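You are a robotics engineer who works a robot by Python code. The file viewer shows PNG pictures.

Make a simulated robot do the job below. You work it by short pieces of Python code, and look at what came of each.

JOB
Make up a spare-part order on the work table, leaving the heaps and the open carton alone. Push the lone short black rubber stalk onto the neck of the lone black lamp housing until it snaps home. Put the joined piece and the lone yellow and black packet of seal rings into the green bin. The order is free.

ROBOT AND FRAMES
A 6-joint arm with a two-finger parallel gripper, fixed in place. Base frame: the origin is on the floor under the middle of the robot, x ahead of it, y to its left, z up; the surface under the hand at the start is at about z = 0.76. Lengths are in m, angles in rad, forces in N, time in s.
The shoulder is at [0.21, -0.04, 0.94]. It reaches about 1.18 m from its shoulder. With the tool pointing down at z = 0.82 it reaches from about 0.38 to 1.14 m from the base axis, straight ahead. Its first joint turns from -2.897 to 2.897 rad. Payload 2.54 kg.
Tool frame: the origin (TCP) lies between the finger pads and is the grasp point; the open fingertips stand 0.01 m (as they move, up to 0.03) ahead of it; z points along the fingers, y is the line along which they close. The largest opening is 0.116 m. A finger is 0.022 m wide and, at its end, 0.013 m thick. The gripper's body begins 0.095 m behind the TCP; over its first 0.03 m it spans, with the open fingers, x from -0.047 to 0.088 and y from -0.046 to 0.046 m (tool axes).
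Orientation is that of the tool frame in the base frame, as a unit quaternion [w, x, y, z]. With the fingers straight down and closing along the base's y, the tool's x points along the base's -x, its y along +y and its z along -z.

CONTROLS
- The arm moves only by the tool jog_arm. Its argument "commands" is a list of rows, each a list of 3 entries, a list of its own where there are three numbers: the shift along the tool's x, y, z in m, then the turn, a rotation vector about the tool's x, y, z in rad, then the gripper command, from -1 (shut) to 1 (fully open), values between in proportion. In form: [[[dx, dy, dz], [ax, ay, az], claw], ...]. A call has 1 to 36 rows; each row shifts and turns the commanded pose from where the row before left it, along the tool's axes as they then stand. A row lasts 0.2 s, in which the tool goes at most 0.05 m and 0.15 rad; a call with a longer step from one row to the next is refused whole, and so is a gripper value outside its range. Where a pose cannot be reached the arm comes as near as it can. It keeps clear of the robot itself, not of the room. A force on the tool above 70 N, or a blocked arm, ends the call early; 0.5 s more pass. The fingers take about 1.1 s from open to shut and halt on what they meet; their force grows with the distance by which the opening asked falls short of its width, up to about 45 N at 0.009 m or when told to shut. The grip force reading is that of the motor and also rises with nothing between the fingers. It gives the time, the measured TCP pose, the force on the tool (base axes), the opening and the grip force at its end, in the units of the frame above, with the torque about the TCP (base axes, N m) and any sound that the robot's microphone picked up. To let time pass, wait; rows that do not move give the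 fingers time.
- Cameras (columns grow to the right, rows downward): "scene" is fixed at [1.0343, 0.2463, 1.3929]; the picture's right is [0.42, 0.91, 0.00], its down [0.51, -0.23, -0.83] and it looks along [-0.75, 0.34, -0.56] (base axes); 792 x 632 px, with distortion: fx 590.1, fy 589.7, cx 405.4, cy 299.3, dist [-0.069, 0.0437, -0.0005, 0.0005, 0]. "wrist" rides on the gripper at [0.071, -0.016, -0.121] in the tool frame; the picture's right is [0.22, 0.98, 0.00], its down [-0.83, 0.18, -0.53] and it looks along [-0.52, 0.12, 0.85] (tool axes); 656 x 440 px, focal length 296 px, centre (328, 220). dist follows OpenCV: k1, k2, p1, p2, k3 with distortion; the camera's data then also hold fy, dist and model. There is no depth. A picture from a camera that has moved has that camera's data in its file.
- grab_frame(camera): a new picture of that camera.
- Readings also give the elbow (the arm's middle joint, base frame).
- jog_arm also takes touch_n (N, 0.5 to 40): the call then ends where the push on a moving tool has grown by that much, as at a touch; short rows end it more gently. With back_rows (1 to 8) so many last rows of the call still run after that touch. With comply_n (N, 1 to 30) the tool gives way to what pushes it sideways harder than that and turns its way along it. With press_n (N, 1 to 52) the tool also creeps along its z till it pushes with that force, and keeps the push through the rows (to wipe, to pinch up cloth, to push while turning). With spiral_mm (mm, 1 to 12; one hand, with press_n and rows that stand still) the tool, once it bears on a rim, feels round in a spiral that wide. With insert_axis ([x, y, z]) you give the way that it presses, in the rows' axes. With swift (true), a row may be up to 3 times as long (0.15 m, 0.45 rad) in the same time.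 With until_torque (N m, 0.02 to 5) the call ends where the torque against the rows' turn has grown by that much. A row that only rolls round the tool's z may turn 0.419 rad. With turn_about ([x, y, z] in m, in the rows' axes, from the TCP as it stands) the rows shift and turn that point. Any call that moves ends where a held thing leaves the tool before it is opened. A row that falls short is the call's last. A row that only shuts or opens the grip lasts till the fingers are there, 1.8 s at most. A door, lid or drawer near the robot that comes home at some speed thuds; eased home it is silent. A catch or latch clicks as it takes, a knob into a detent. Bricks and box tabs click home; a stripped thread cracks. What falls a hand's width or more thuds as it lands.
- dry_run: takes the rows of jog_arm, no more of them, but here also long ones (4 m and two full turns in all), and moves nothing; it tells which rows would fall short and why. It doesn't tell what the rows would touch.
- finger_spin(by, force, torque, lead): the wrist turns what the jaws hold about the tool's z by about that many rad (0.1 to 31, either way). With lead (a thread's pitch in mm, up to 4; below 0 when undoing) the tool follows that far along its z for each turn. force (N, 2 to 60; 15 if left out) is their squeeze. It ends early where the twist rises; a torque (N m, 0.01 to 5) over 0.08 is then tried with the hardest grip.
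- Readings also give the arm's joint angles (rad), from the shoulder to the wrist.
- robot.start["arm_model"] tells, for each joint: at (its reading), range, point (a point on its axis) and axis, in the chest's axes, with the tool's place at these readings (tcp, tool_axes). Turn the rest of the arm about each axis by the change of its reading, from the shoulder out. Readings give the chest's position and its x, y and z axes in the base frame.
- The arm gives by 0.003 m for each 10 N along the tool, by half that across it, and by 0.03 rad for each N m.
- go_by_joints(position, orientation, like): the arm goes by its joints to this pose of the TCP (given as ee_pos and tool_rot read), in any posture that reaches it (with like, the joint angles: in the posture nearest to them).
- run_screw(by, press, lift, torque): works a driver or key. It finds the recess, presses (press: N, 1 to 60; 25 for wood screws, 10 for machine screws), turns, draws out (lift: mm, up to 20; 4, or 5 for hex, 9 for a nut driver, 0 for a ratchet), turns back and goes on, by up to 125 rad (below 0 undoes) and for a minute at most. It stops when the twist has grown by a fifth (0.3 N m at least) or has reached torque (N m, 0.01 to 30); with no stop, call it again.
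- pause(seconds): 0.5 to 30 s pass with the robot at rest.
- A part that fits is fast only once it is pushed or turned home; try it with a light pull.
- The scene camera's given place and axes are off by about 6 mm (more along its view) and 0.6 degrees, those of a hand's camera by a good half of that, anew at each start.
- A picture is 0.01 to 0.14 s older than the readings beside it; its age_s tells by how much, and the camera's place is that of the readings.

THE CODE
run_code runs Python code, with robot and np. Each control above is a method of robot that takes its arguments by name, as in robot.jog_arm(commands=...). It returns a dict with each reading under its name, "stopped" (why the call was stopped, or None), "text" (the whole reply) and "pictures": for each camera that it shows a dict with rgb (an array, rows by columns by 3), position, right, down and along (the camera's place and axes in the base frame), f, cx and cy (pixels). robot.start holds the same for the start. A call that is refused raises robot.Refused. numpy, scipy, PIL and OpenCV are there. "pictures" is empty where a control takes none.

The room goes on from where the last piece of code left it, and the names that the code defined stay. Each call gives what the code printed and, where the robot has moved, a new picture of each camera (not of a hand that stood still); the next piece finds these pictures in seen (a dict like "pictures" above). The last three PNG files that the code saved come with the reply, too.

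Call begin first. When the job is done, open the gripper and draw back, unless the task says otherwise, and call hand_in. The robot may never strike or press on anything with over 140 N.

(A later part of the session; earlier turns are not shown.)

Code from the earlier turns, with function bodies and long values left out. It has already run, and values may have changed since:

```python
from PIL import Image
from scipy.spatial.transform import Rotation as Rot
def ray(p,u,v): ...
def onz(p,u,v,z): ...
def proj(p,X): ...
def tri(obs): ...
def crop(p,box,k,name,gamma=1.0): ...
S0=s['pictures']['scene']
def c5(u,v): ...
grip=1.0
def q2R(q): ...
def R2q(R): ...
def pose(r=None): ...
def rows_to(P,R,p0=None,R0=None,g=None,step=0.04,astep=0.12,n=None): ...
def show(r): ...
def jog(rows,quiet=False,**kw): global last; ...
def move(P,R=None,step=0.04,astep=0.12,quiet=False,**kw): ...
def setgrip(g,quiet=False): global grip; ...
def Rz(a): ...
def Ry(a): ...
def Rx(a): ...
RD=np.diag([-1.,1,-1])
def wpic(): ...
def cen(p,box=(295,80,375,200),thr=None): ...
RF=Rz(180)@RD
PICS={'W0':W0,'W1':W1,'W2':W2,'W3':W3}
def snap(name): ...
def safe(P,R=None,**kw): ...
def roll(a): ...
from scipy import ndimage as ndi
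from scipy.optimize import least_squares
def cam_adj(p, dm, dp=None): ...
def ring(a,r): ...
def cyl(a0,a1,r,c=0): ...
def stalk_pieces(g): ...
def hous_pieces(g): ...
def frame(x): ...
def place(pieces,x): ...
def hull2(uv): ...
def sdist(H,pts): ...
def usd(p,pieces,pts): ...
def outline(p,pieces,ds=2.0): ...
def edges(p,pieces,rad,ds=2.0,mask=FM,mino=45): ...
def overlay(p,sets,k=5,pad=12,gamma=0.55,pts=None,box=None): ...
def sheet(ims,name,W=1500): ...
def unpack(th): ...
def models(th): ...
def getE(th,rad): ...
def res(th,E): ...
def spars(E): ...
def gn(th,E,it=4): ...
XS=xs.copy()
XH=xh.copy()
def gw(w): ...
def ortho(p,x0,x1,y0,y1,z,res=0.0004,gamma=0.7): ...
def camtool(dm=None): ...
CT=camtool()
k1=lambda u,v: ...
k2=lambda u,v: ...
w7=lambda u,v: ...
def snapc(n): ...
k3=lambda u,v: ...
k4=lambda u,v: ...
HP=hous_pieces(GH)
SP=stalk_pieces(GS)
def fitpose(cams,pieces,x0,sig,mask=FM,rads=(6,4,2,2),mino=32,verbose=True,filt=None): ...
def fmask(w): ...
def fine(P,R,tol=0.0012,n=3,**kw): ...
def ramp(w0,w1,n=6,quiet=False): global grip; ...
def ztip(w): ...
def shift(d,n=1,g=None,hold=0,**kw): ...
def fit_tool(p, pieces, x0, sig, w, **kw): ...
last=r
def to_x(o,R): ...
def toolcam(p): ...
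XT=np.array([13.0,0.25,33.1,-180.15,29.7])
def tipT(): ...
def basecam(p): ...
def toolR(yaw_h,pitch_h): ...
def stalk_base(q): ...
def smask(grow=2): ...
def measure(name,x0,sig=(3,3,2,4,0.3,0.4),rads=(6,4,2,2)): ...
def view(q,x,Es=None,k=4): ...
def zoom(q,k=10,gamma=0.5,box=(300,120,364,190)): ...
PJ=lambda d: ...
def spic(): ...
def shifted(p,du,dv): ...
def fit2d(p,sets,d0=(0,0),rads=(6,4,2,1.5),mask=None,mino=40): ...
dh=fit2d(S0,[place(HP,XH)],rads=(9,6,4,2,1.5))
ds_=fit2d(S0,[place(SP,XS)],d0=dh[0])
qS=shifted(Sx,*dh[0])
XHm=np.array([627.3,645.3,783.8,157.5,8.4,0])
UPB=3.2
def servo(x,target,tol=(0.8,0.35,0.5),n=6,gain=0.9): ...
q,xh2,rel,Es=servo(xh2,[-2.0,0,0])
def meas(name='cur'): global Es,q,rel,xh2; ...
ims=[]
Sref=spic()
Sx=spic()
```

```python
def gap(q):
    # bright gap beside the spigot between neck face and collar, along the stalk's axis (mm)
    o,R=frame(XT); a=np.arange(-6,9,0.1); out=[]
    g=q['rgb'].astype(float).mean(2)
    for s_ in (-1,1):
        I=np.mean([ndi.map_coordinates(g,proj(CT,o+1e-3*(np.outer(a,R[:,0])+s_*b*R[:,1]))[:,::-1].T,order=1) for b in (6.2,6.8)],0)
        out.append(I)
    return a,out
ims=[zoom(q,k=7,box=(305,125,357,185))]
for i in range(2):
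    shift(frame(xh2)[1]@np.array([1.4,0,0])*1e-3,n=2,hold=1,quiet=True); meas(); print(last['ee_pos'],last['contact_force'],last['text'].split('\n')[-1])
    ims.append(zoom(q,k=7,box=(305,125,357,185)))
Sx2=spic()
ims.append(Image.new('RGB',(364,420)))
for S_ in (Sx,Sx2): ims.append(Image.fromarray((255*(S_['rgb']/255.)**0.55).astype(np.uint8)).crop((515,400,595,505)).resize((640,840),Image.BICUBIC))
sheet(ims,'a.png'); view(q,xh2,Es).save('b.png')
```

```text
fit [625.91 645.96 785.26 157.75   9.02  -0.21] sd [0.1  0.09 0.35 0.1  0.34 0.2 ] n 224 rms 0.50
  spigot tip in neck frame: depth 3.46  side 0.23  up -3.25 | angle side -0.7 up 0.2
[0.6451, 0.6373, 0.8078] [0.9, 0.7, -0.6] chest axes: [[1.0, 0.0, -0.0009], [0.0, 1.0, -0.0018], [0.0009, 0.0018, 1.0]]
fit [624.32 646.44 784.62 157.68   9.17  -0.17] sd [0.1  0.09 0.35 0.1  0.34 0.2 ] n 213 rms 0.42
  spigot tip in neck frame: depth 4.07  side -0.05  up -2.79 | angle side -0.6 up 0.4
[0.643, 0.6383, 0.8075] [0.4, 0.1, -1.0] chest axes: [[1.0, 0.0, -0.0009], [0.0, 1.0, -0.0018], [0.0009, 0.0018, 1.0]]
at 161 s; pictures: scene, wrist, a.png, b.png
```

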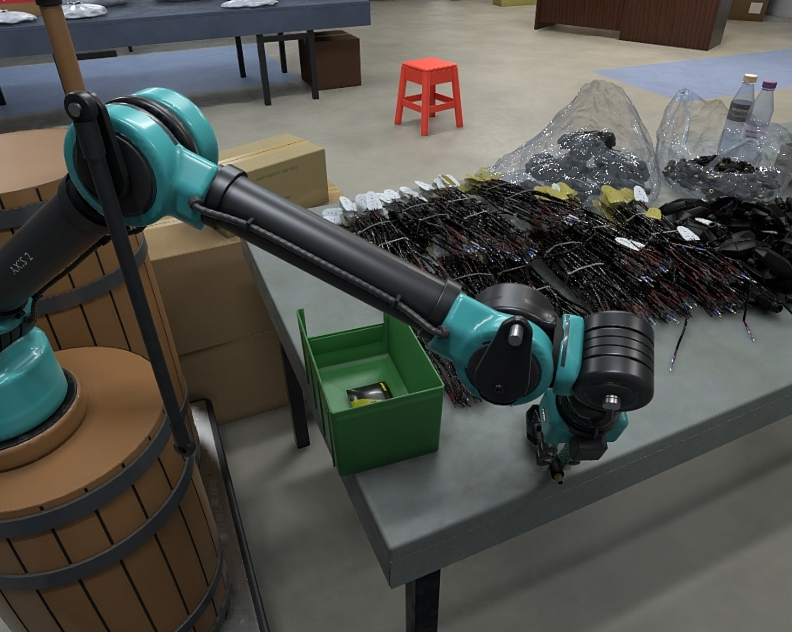

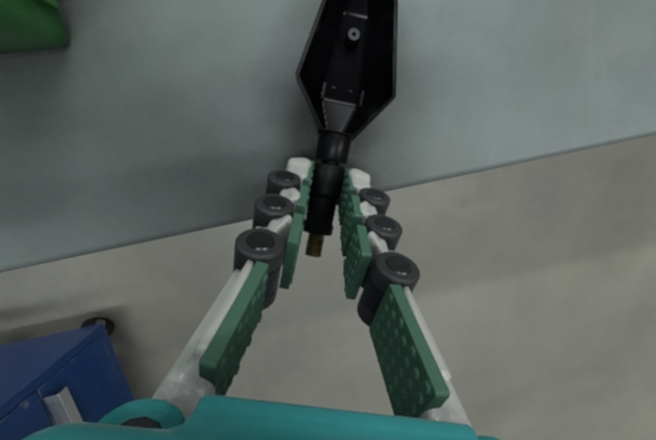

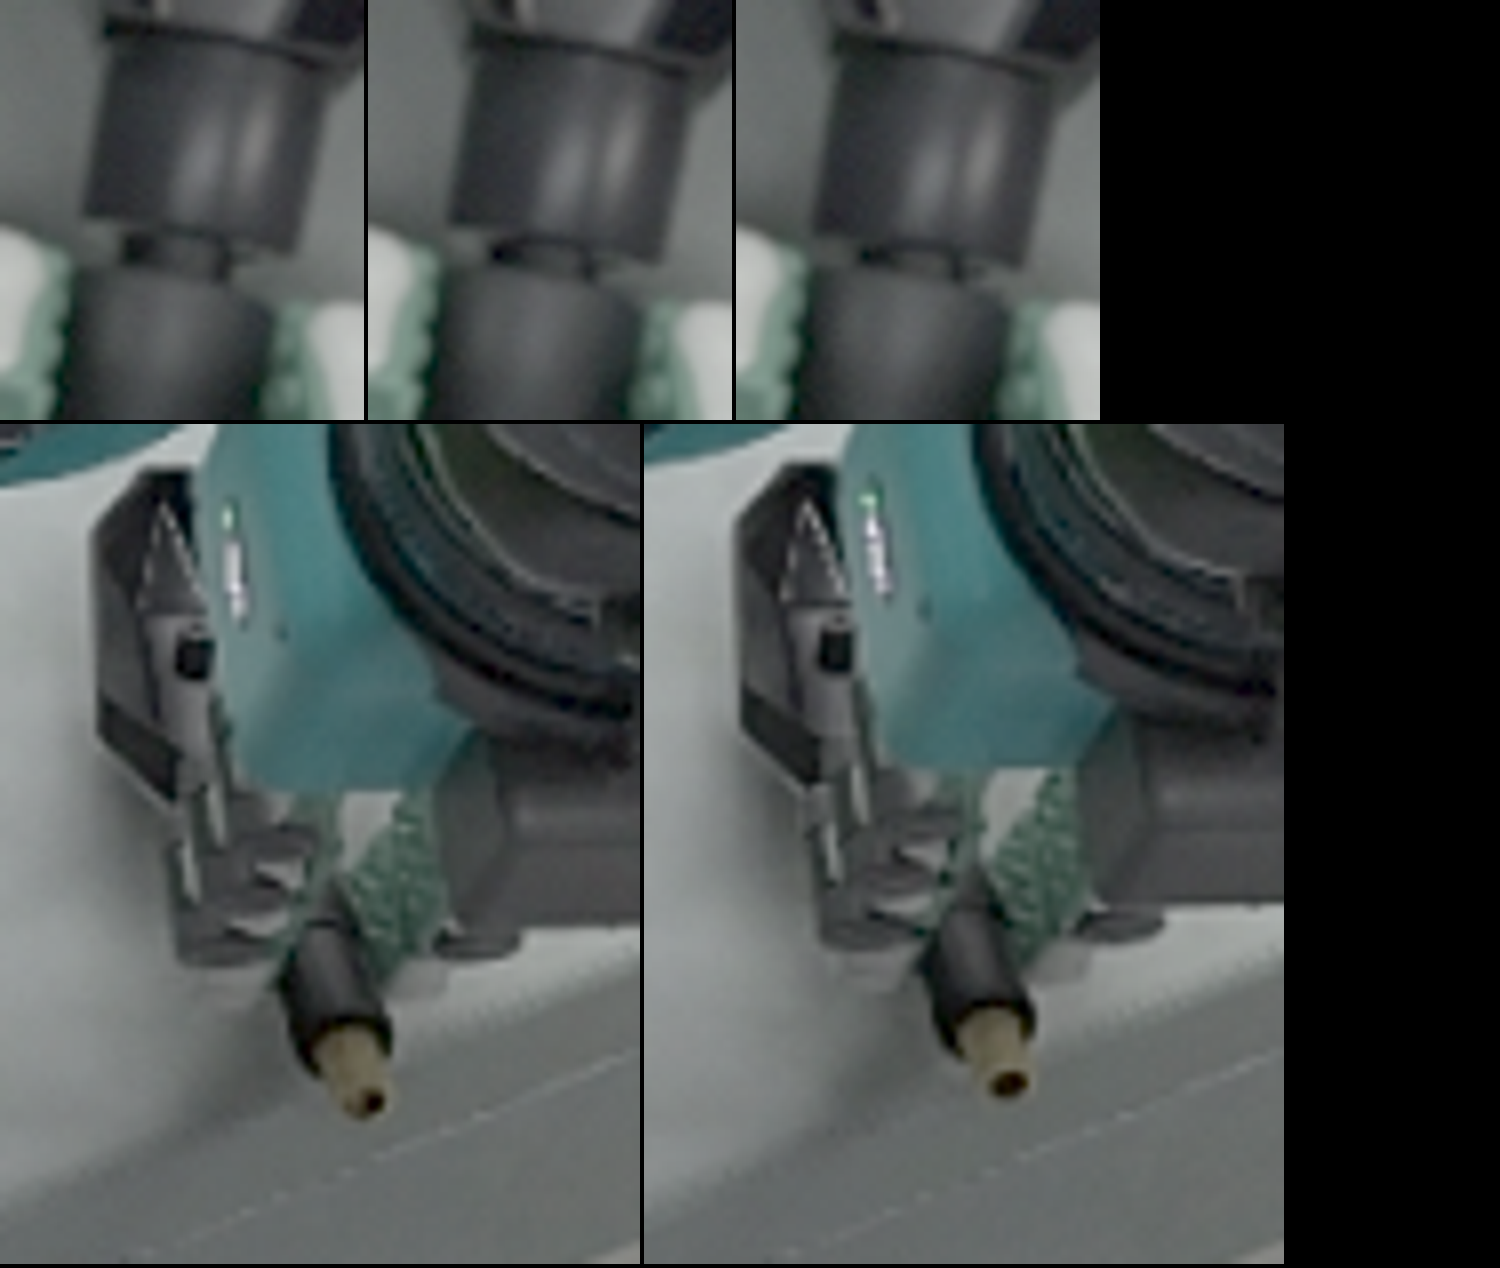

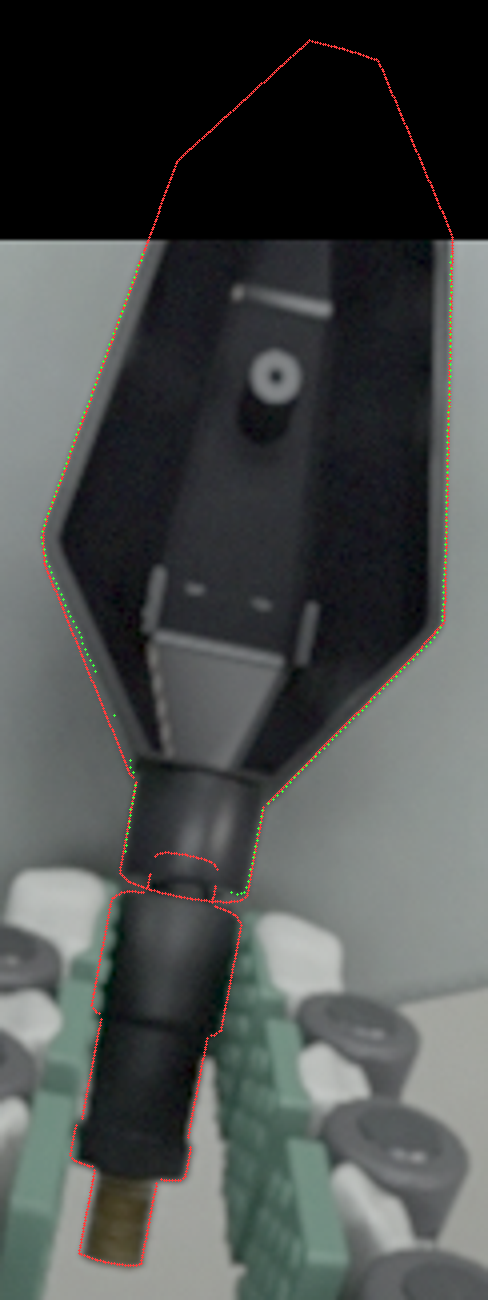

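```python
VK=np.array([[36.7,-16.2],[82.2,-9.2],[99.8,6.5],[99.8,12.3]])
def roll_path(t0,t1,dep=4.1,n=200):
    # shift (forward, up) in mm of the spigot tip when the housing rolls without slip from pitch t0 to t1
    d=np.zeros(2)
    for t in np.radians(t0+(np.arange(n)+.5)*(t1-t0)/n):
        h=(VK[:,0]-dep)*np.sin(t)-VK[:,1]*np.cos(t); i=np.argmax(h+[-9,0,0,0]); f=(VK[i,0]-dep)*np.cos(t)+VK[i,1]*np.sin(t)
        d+=np.array([h[i],f])*np.radians(t1-t0)/n
    return d
def stalk_pitch(): 
    v=pose()[1]@frame(XT)[1][:,0]; return np.degrees(np.arcsin(v[2])) if v[:2]@FWD[:2]<0 else 180-np.degrees(np.arcsin(v[2]))
FWD=Rz(157.7)[:,0]
def pivot(dt,push=0.7,down=0.0,n=4,side=0.0,**kw):
    t0=stalk_pitch(); R=pose()[1]; rows=[]; LAT=np.cross([0,0,1],FWD)
    for i in range(n):
        d=roll_path(t0+dt*i/n,t0+dt*(i+1)/n)
        v=(FWD*(d[0]+push/n)+np.array([0,0,d[1]-down/n])+LAT*side/n)*1e-3
        rv=np.array([0,-np.radians(dt/n),0])
        rows.append([(R.T@v).tolist(),rv.tolist(),grip]); R=R@Rot.from_rotvec(rv).as_matrix()
    rows+=[[[0,0,0],[0,0,0],grip]]*3
    r=jog(rows,quiet=True,turn_about=tipT().tolist(),**kw)
    print('pitch %.1f'%stalk_pitch(),r['ee_pos'],[l for l in r['text'].split('\n') if not l.startswith(('clock','ee_pos','tool_rot','contact_f','ft_t','width','gripper_f','elbow','chest','joint'))])
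    return r
def meas(name='cur',sp=1.5):
    global xh2,rel,Es,q
    P_,R_=pose(); Rh=R_@RHT; oh=P_+R_@OHT
    x0=to_x(oh,Rh)
    q=basecam(snap(name))
    # fit in the tool frame, as a small change from the last relative pose
    qt=toolcam(q); pcs=[(RHT@(P_*1.0).T).T for P_ in HP]
    x,Es=fitpose([qt],pcs,np.r_[OHT*1e3,0,0,0],(2,2,1.0,sp,sp,sp),mask=smask(),rads=(5,3,2),verbose=False)
    o,R=frame(x); R=R@RHT
    rel=R.T@(tipT()-o)*1e3; sa=-R.T@frame(XT)[1][:,0]; ry=np.degrees((R.T@[0,1,0])[2])
    print('  depth %.2f side %.2f up %.2f | angle side %.1f up %.1f roll %.1f n %d'%(*rel,np.degrees(sa[1]),np.degrees(sa[2]),ry,len(Es[0])))
    return qt,o,R
P_,R_=pose(); o,R=frame(xh2); OHT=R_.T@(o-P_); RHT=R_.T@R
def vt(qt,o,R,k=3): return overlay(qt,[[o+(P_*1e-3)@R.T for P_ in HP],place(SP,XT)],k=k,box=(270,0,420,270))
# check that the whole turn is in reach
t0=stalk_pitch(); d=roll_path(t0,92); Rend=R_@Ry(-(92-t0)); Pend=P_+R_@tipT()+FWD*(d[0]+8)*1e-3+[0,0,d[1]*1e-3]-Rend@tipT()
print(t0,d,Pend,Rend[:,2]); print(robot.dry_run(commands=rows_to(Pend,Rend))['text'])
ims=[]
for i in range(3):
    r=pivot(5,push=0.8,touch_n=6); qt,o,R=meas(); ims.append(zoom(qt,k=7,box=(305,125,357,185)))
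    if r['stopped'] or rel[0]<2.8: break
sheet(ims+[vt(qt,o,R)],'a.png',W=1600)
```

```text
8.807307579712937 [96.203  75.0568] [0.5032 0.6963 0.8832] [ 0.8141 -0.3481 -0.4648]
every row is in reach
pitch 13.7 [0.6392, 0.6383, 0.8169] ['mean force: [-0.08, -0.04, -0.16]']
  depth 1.85 side -0.62 up -1.44 | angle side 1.1 up 1.5 roll 11.1 n 214
at 162 s; pictures: scene, wrist, a.png
```

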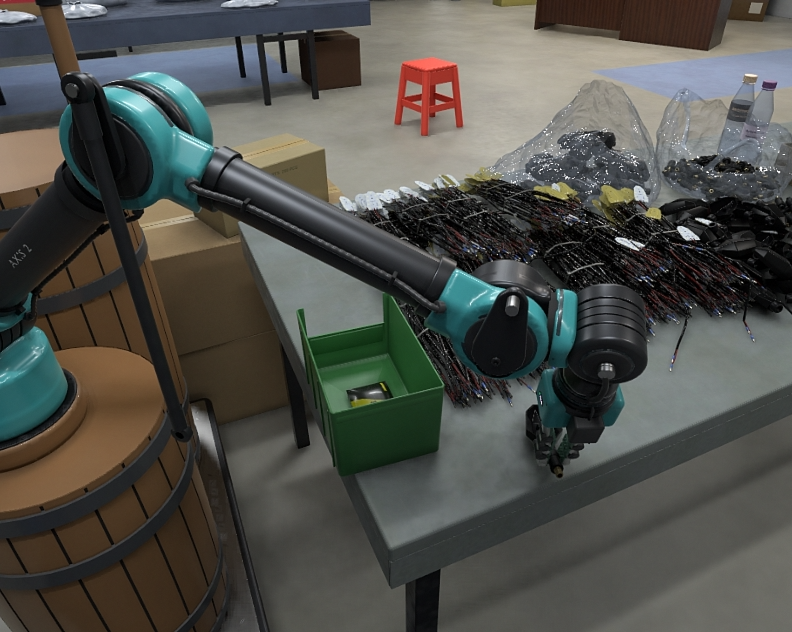

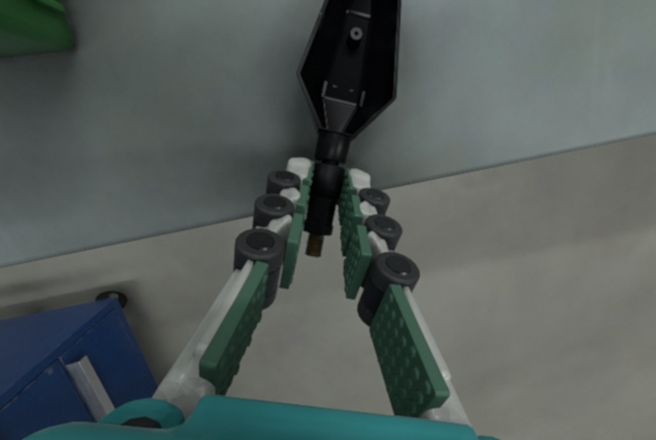

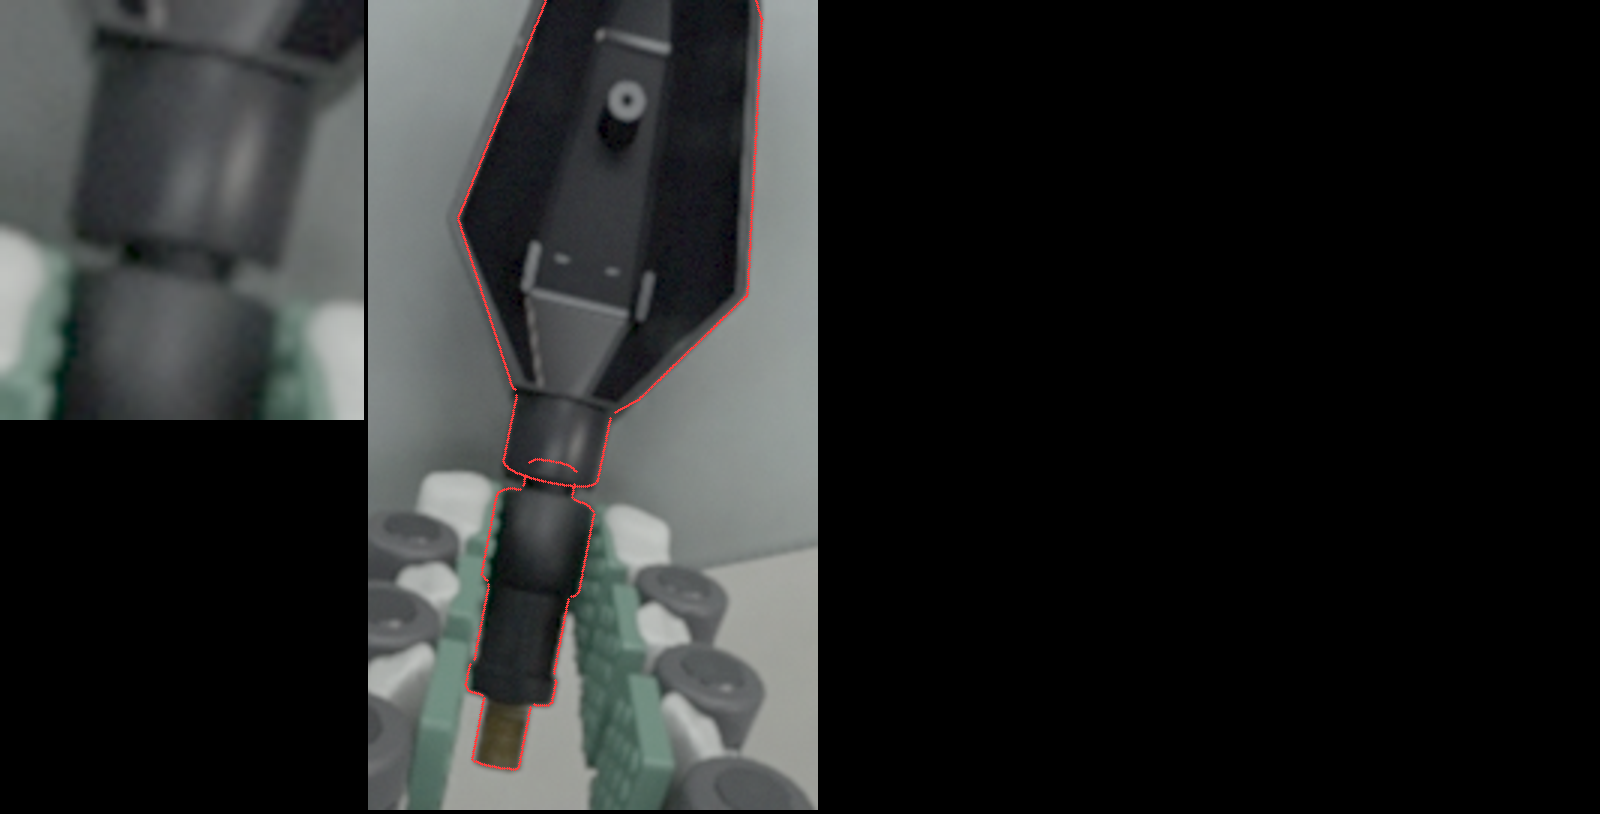

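```python
def neckpos(q):
    # place of the neck's face along the stalk's axis = depth of the spigot (mm), left and right
    o,R=frame(XT); a=np.arange(-3,9,0.1); g=ndi.gaussian_filter(q['rgb'].astype(float).mean(2),0.5); out=[]
    for s_ in (-1,1):
        I=np.mean([ndi.map_coordinates(g,proj(CT,o+1e-3*(np.outer(a,R[:,0])+s_*b*R[:,1]))[:,::-1].T,order=1) for b in (6.3,6.8,7.3)],0)
        G=I[10:]-I[:-10]; aa=a[5:-5]; k=aa<6.3; j=np.argmax(G[k]); out.append((round(aa[j],1),round(G[j],1)))
    return out
print(neckpos(qt))
def zz(q): return zoom(q,k=7,box=(305,125,357,185))
def wide(q): return zoom(q,k=2,box=(270,0,420,210),gamma=0.55)
ims=[]
for i in range(4):
    r=pivot(5,push=0.8,touch_n=6); qt=snap('cur'); d=neckpos(qt); print('   ',d); ims.append(zz(qt))
    if r['stopped'] or min(d[0][0],d[1][0])<2.8: break
Sx=spic()
sheet(ims+[wide(qt),zoom(Sx,k=6,box=(490,380,600,490),gamma=0.6)],'a.png')
```

```text
[(np.float64(3.1), np.float64(19.9)), (np.float64(4.2), np.float64(17.5))]
pitch 18.6 [0.6329, 0.6416, 0.8244] ['mean force: [0.2, 0.0, -0.41]']
    [(np.float64(3.0), np.float64(22.0)), (np.float64(2.8), np.float64(18.2))]
pitch 23.3 [0.6275, 0.6433, 0.8323] ['mean force: [-0.42, -0.09, -0.2]']
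    [(np.float64(2.5), np.float64(22.4)), (np.float64(2.2), np.float64(24.0))]
at 166 s; pictures: scene, wrist, a.png
```

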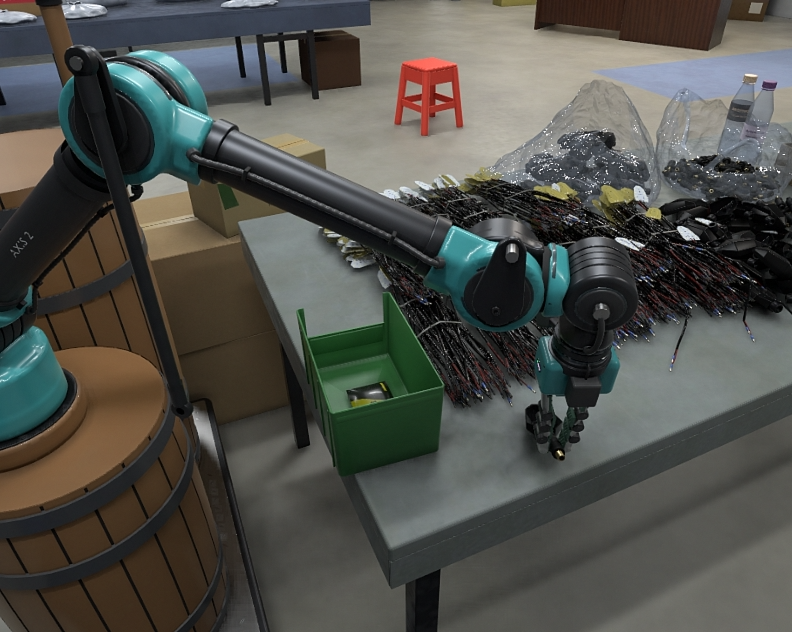

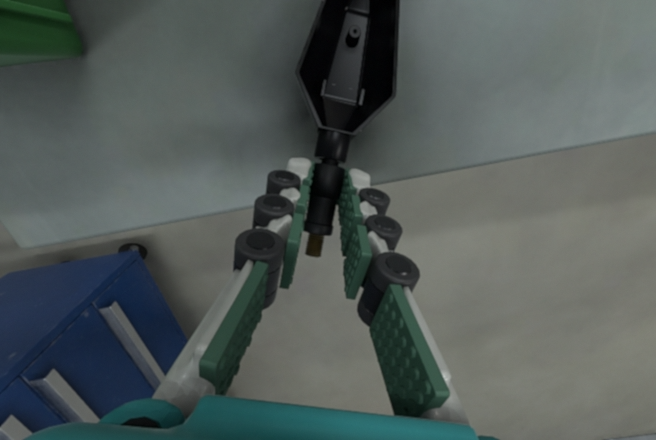

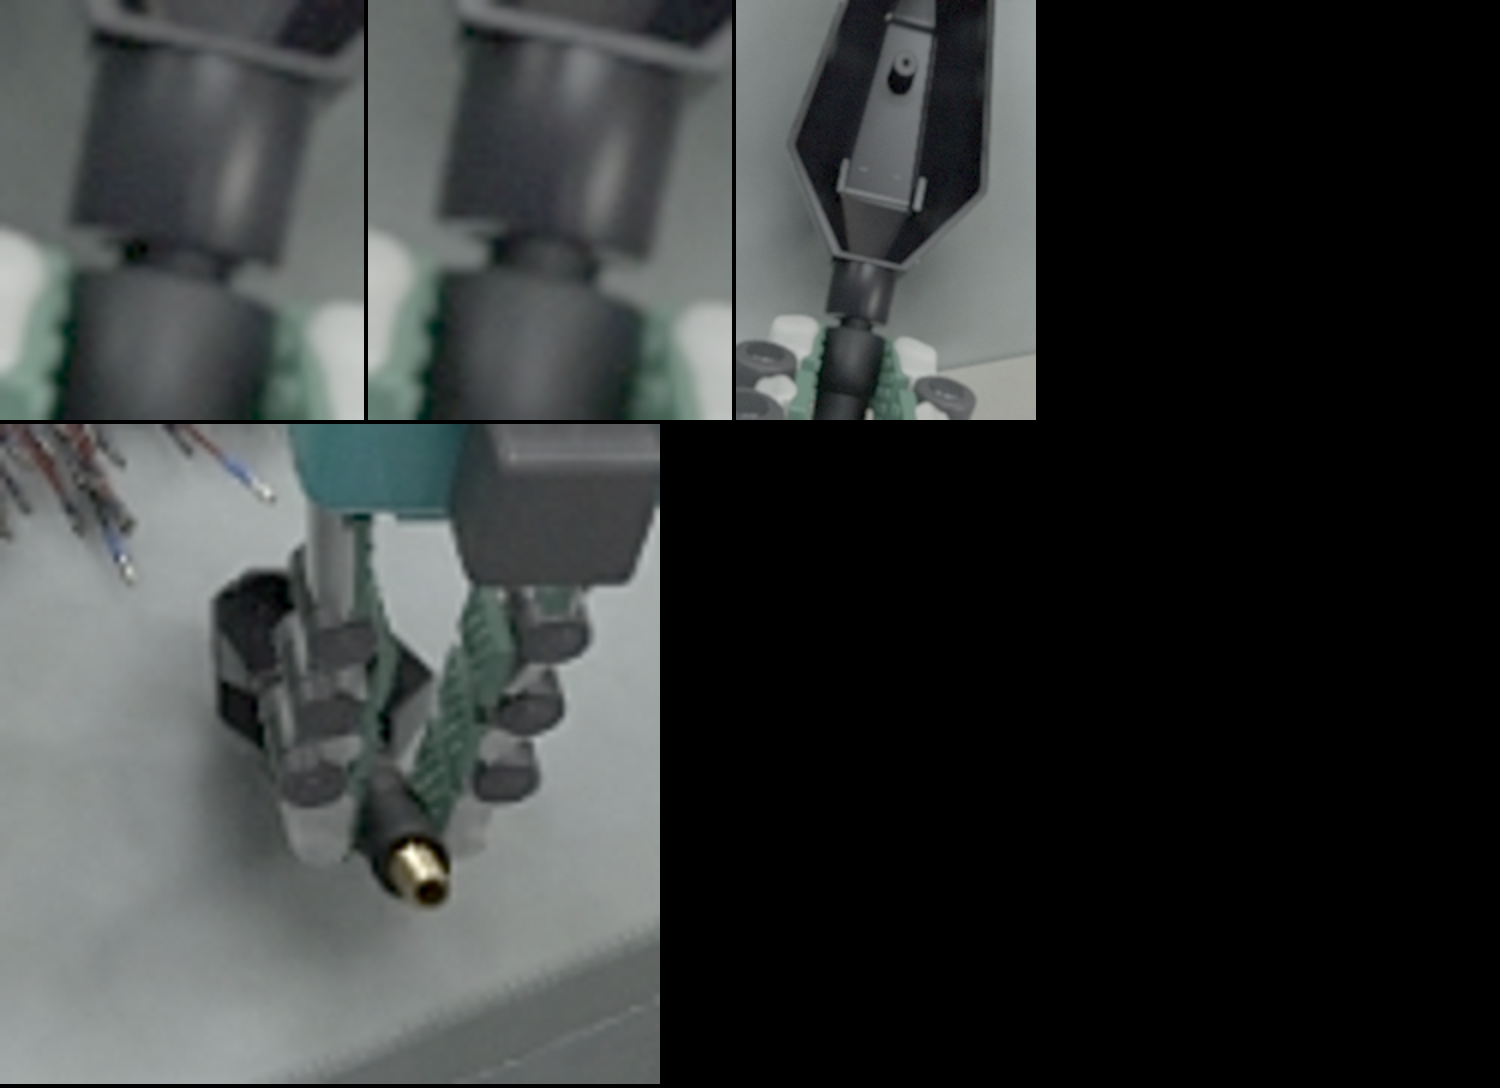

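```python
def axis(): return -(pose()[1]@frame(XT)[1][:,0])
ims=[zz(qt)]
for i in range(3):
    r=shift(axis()*0.0012,n=2,hold=3,quiet=True); qt=snap('cur'); d=neckpos(qt); print(r['ee_pos'],r['text'].split('\n')[6] if 0 else r.get('mean force'),[float(x[0]) for x in d]); ims.append(zz(qt))
    if min(d[0][0],d[1][0])>3.4: break
while len(ims)<4: ims.append(Image.new('RGB',(364,420)))
Sx=spic()
sheet(ims+[zoom(qt,k=4,box=(270,0,420,210),gamma=0.55),zoom(Sx,k=6,box=(490,380,600,490),gamma=0.6)],'a.png')
```

```text
[0.6266, 0.6446, 0.832] [0.15, 0.06, -0.58] [2.6, 2.2]
[0.6251, 0.6454, 0.8315] [-0.25, 0.03, -0.39] [2.6, 2.3]
[0.6235, 0.6465, 0.8305] [0.39, 0.21, -0.38] [2.5, 2.7]
at 169 s; pictures: scene, wrist, a.png
```

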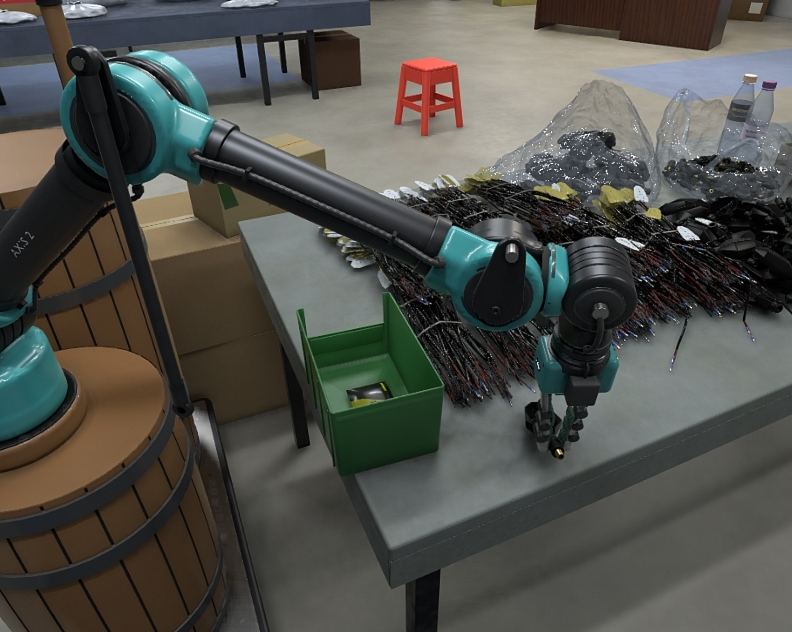

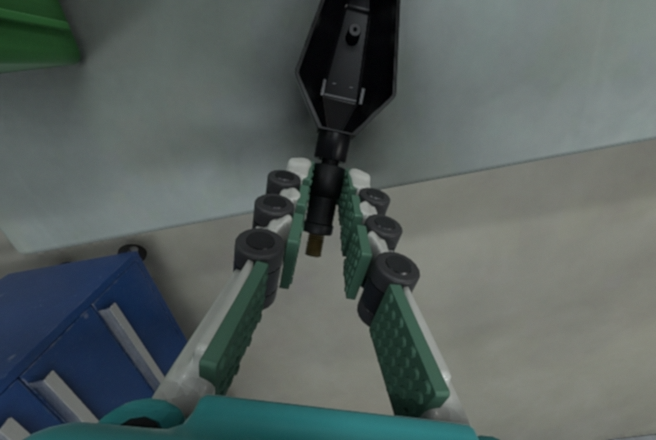

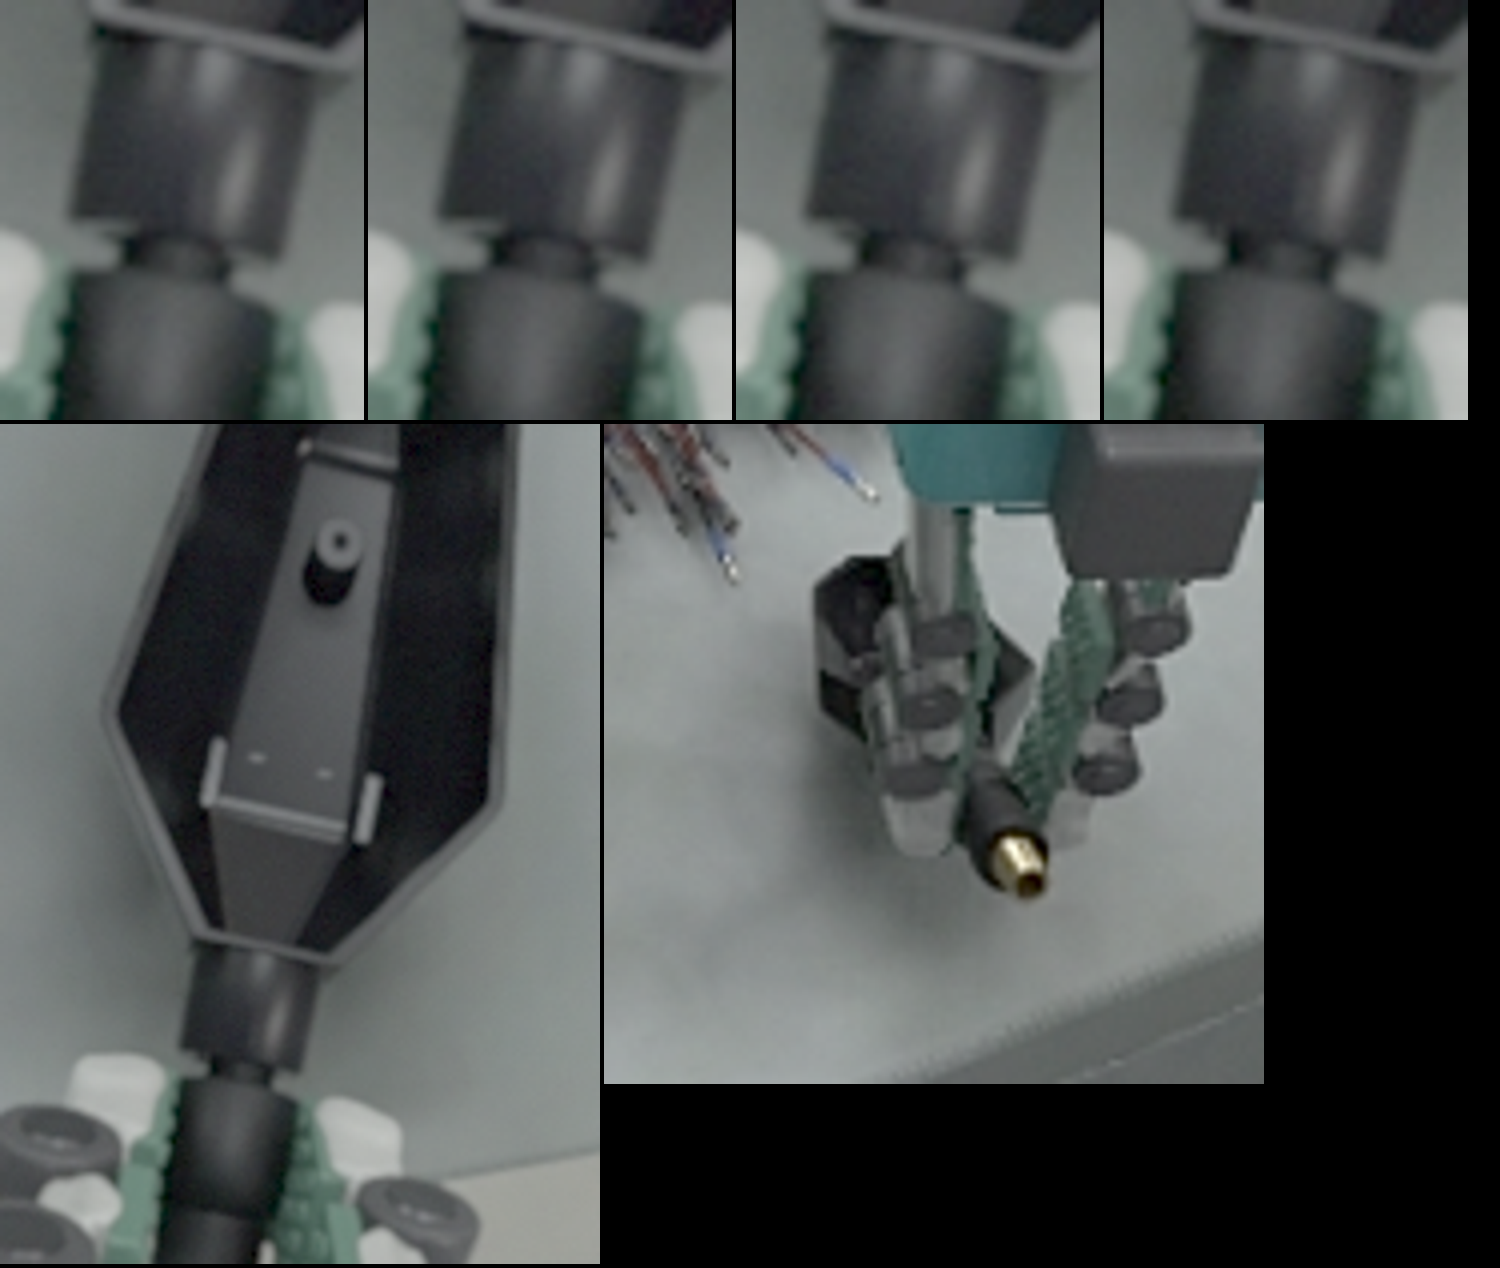

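```python
def pivot_rows(dt,pushes,dep=3.0):
    t0=stalk_pitch(); R=pose()[1]; rows=[]; n=len(pushes)
    w=np.ones(n); w[:3]=[0.25,0.5,0.8]; w[-3:]=[0.8,0.5,0.25]; T=t0+dt*np.r_[0,np.cumsum(w)]/w.sum()
    for i in range(n):
        d=roll_path(T[i],T[i+1],dep=dep,n=20)
        v=(FWD*(d[0]+pushes[i])+np.array([0,0,d[1]]))*1e-3
        rv=np.array([0,-np.radians(T[i+1]-T[i]),0])
        rows.append([(R.T@v).tolist(),rv.tolist(),grip]); R=R@Rot.from_rotvec(rv).as_matrix()
    return rows
pu=np.full(36,0.3); pu[:4]=[0.7,0.7,0.6,0.5]
print(pu.sum())
r=jog(pivot_rows(38,pu),turn_about=tipT().tolist(),touch_n=6)
qt=snap('cur'); print(stalk_pitch(),neckpos(qt)); Sx=spic()
sheet([zz(qt),zoom(qt,k=4,box=(270,0,420,210),gamma=0.55),zoom(Sx,k=6,box=(480,340,600,470),gamma=0.6)],'a.png',W=1750)
```

```text
12.100000000000003
t 176.5 p [0.5549, 0.6761, 0.8756] q [0.269, 0.191, 0.942, -0.056] F [-0.3, -0.5, 0.7] T [-0.03, 0.01, -0.06] w 0.0169 gf 44.7 stop None
    joint angles: [-1.285, 0.843, 0.0, 1.96, -0.555, 1.632, 1.669]
    joints allow a turn about the tool's z of: [1.222, -4.538]
61.60536849467256 [(np.float64(3.7), np.float64(0.9)), (np.float64(-1.7), np.float64(5.1))]
at 177 s; pictures: scene, wrist, a.png
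```

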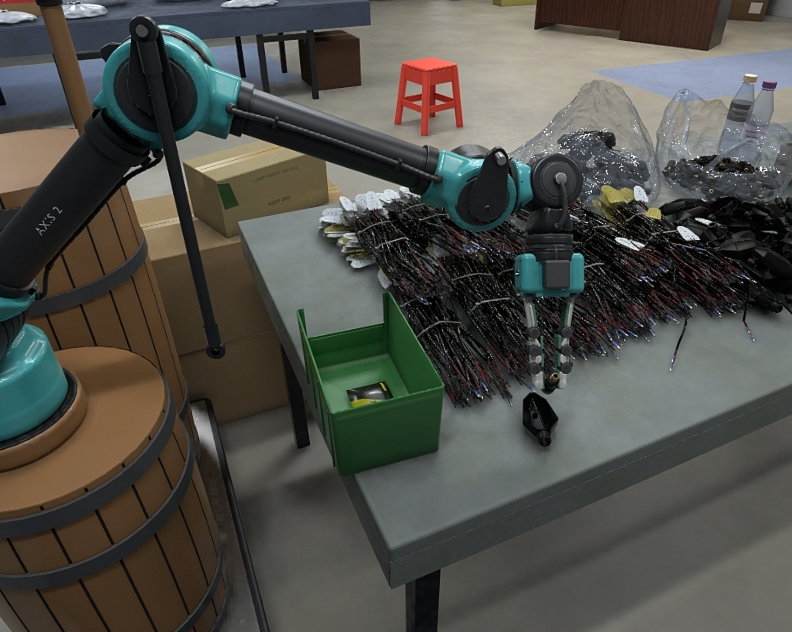

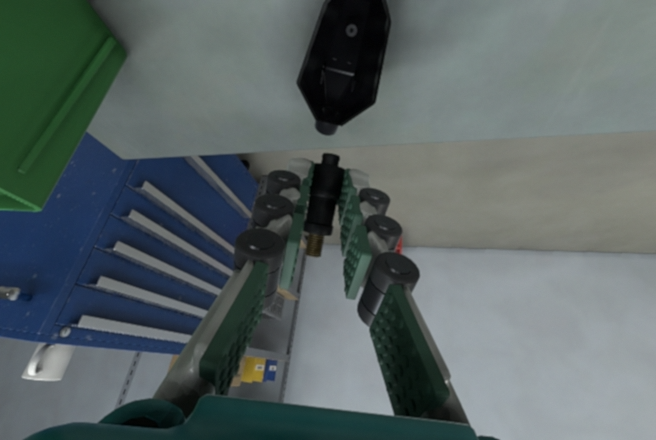

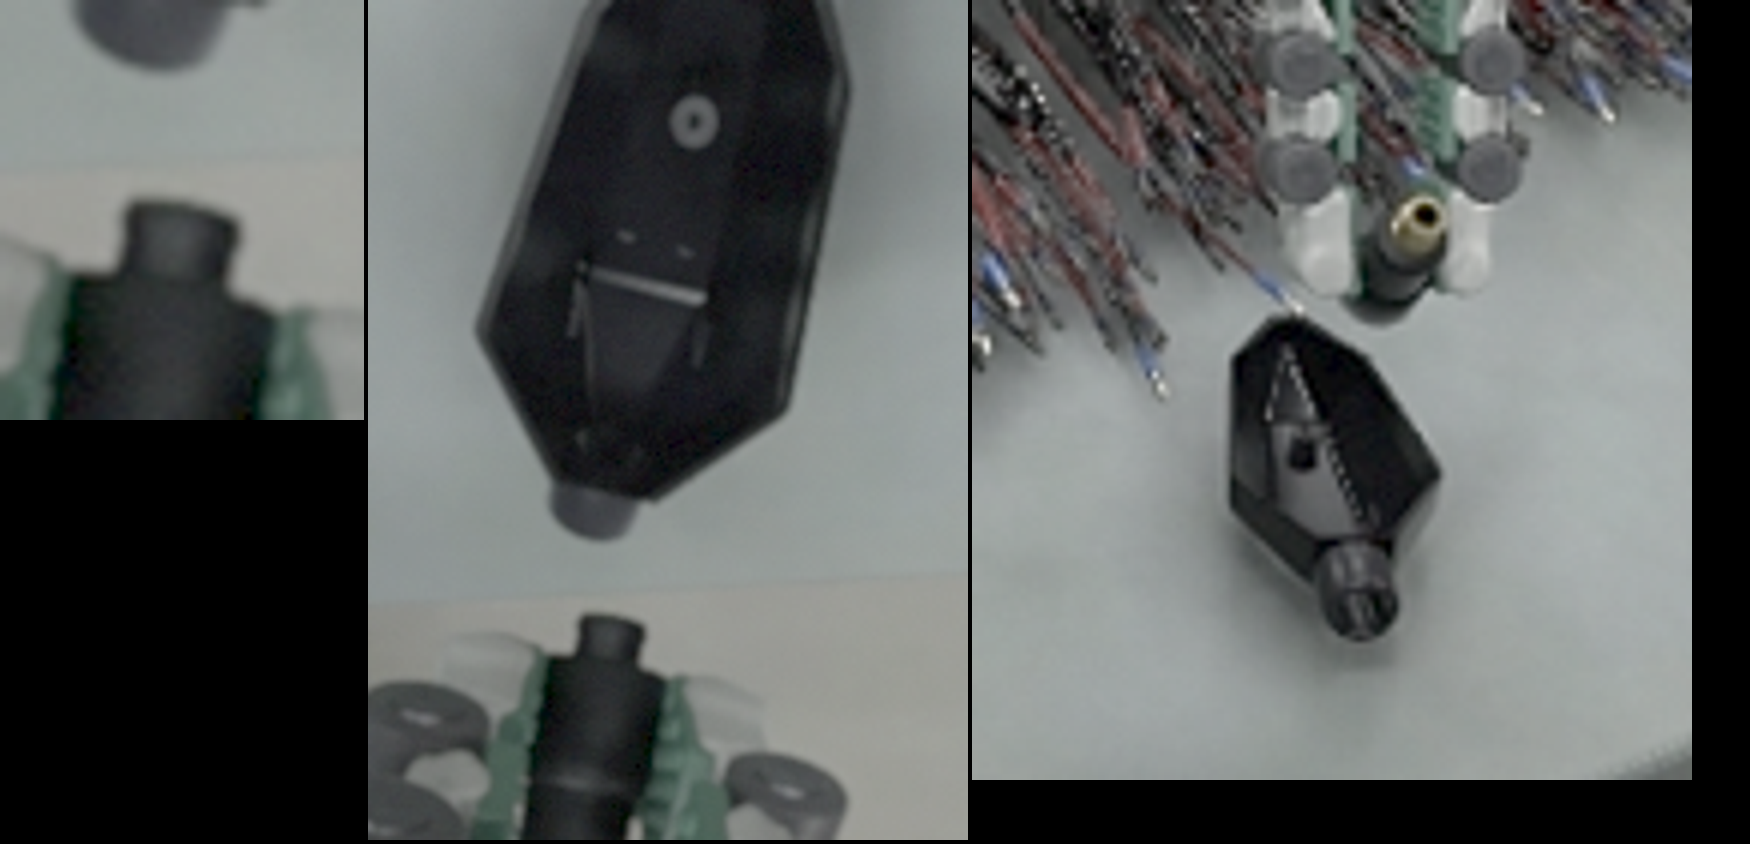

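```python
q=snapc('L0'); x,Es=fitpose([q],HP,[602,656,783.7,157.5,8.4,0],[8,8,0.7,6,0.3,0.4],mask=smask(),rads=(12,8,5,3,2)); XH2=x
overlay(q,[place(HP,x)],pts=Es[0],k=4).save('a.png')
RG=Rz(-20)@Ry(32)@RD
safe([0.615,0.578,0.86],RG,step=0.025,astep=0.1,quiet=True)
fine(np.array([0.615,0.578,0.799]),RG)
r=shift([0,0,-0.011],n=11,touch_n=2)
```

```text
fit [595.55 656.35 784.27 156.49   7.9    0.35] sd [0.17 0.13 0.21 0.11 0.24 0.35] n 207 rms 0.25
t 181.6 p [0.6145, 0.5782, 0.7986] q [-0.271, 0.167, 0.947, 0.049] F [-0.5, -0.6, -0.8] T [0.0, -0.02, 0.0] w 0.0169 gf 44.7 stop None
    joint angles: [-0.829, 0.881, 0.0, 2.143, 0.522, 1.772, 1.23]
    joints allow a turn about the tool's z of: [1.745, -4.189]
t 184.1 p [0.6142, 0.578, 0.7916] q [-0.274, 0.167, 0.946, 0.048] F [-0.3, 0.2, -1.2] T [0.0, 0.01, 0.0] w 0.0169 gf 45.2 stop stopped in row 10: the force on the tool changed by as much as was asked; the commanded pose now lies on the row's line, as far along as the tool got
    joint angles: [-0.827, 0.894, 0.0, 2.155, 0.525, 1.777, 1.232]
    joints allow a turn about the tool's z of: [1.745, -4.189]
    stopped in row 10: the force on the tool changed by as much as was asked; the commanded pose now lies on the row's line, as far along as the tool got
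at 184 s; pictures: scene, wrist, a.png
```

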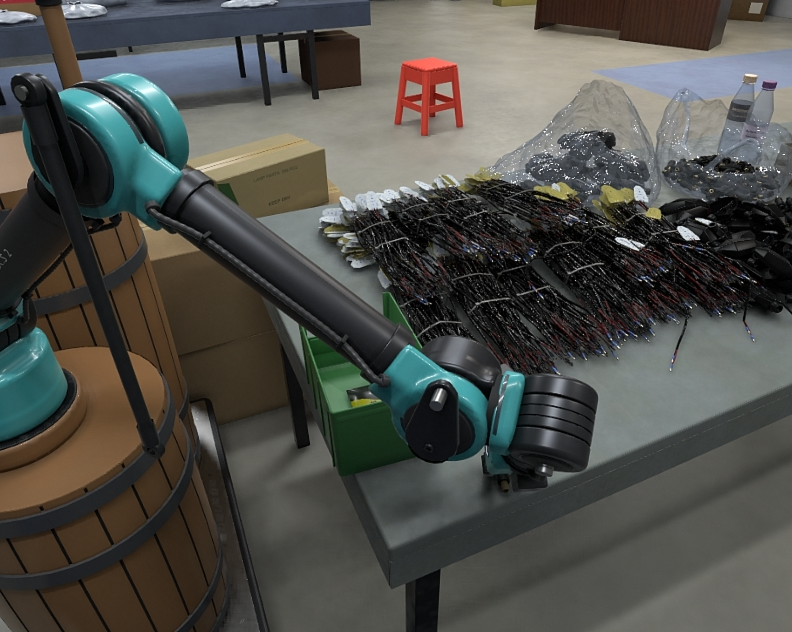

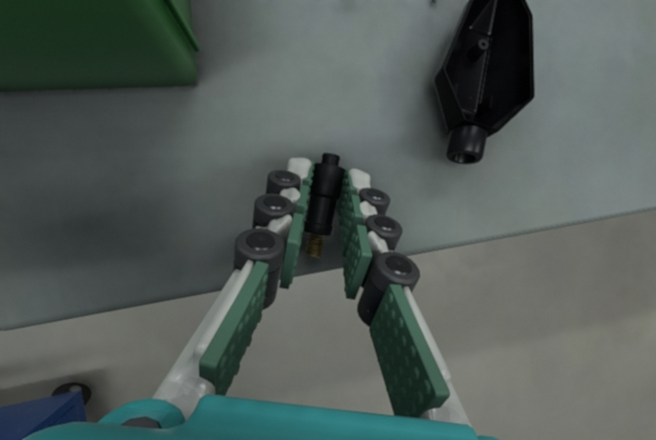

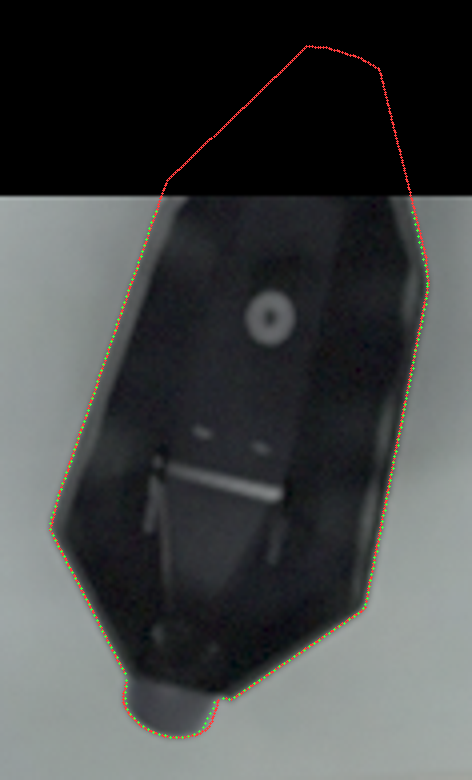

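```python
ramp(0.008,0.03,n=8,quiet=True)
shift([0,0,0.035],n=4,quiet=True); p=snapc('L1')
XS3,Es=fitpose([p],SP,[587,588,772,-20,2.3],[4,4,0.7,5,0.3],mask=fmask(0.03))
setgrip(gw(0.04),quiet=True)
safe([0.60,0.64,0.87],Rz(-23.5)@RD,quiet=True); roll(-180)
RH=Rz(XH2[3]-180)@RF; uH=-Rz(XH2[3])[:,0]
fine(np.r_[XH2[:2]*1e-3,0.835]+0.0015*uH,RH); p=snapc('L2')
XH3,Es=fitpose([p],HP,XH2,[3,3,0.7,3,0.3,0.4],mask=fmask(0.04))
overlay(p,[place(HP,XH3)],pts=Es[0],pad=40,k=4).save('a.png')
```

```text
fit [585.57 588.65 771.56 -20.14   2.36] sd [0.1  0.11 0.49 0.2  0.3 ] n 116 rms 0.16
t 196.0 p [0.5972, 0.6558, 0.8348] q [-0.002, 0.978, -0.208, -0.003] F [0.5, 0.4, 0.0] T [-0.01, -0.02, 0.0] w 0.0401 gf 0.0 stop None
    joint angles: [-1.059, 0.84, 0.0, 1.976, 0.007, 1.567, -1.663]
    joints allow a turn about the tool's z of: [4.538, -1.222]
fit [597.45 655.91 783.47 156.21   8.33   0.34] sd [0.19 0.11 0.41 0.12 0.19 0.38] n 144 rms 0.26
at 196 s; pictures: scene, wrist, a.png
```

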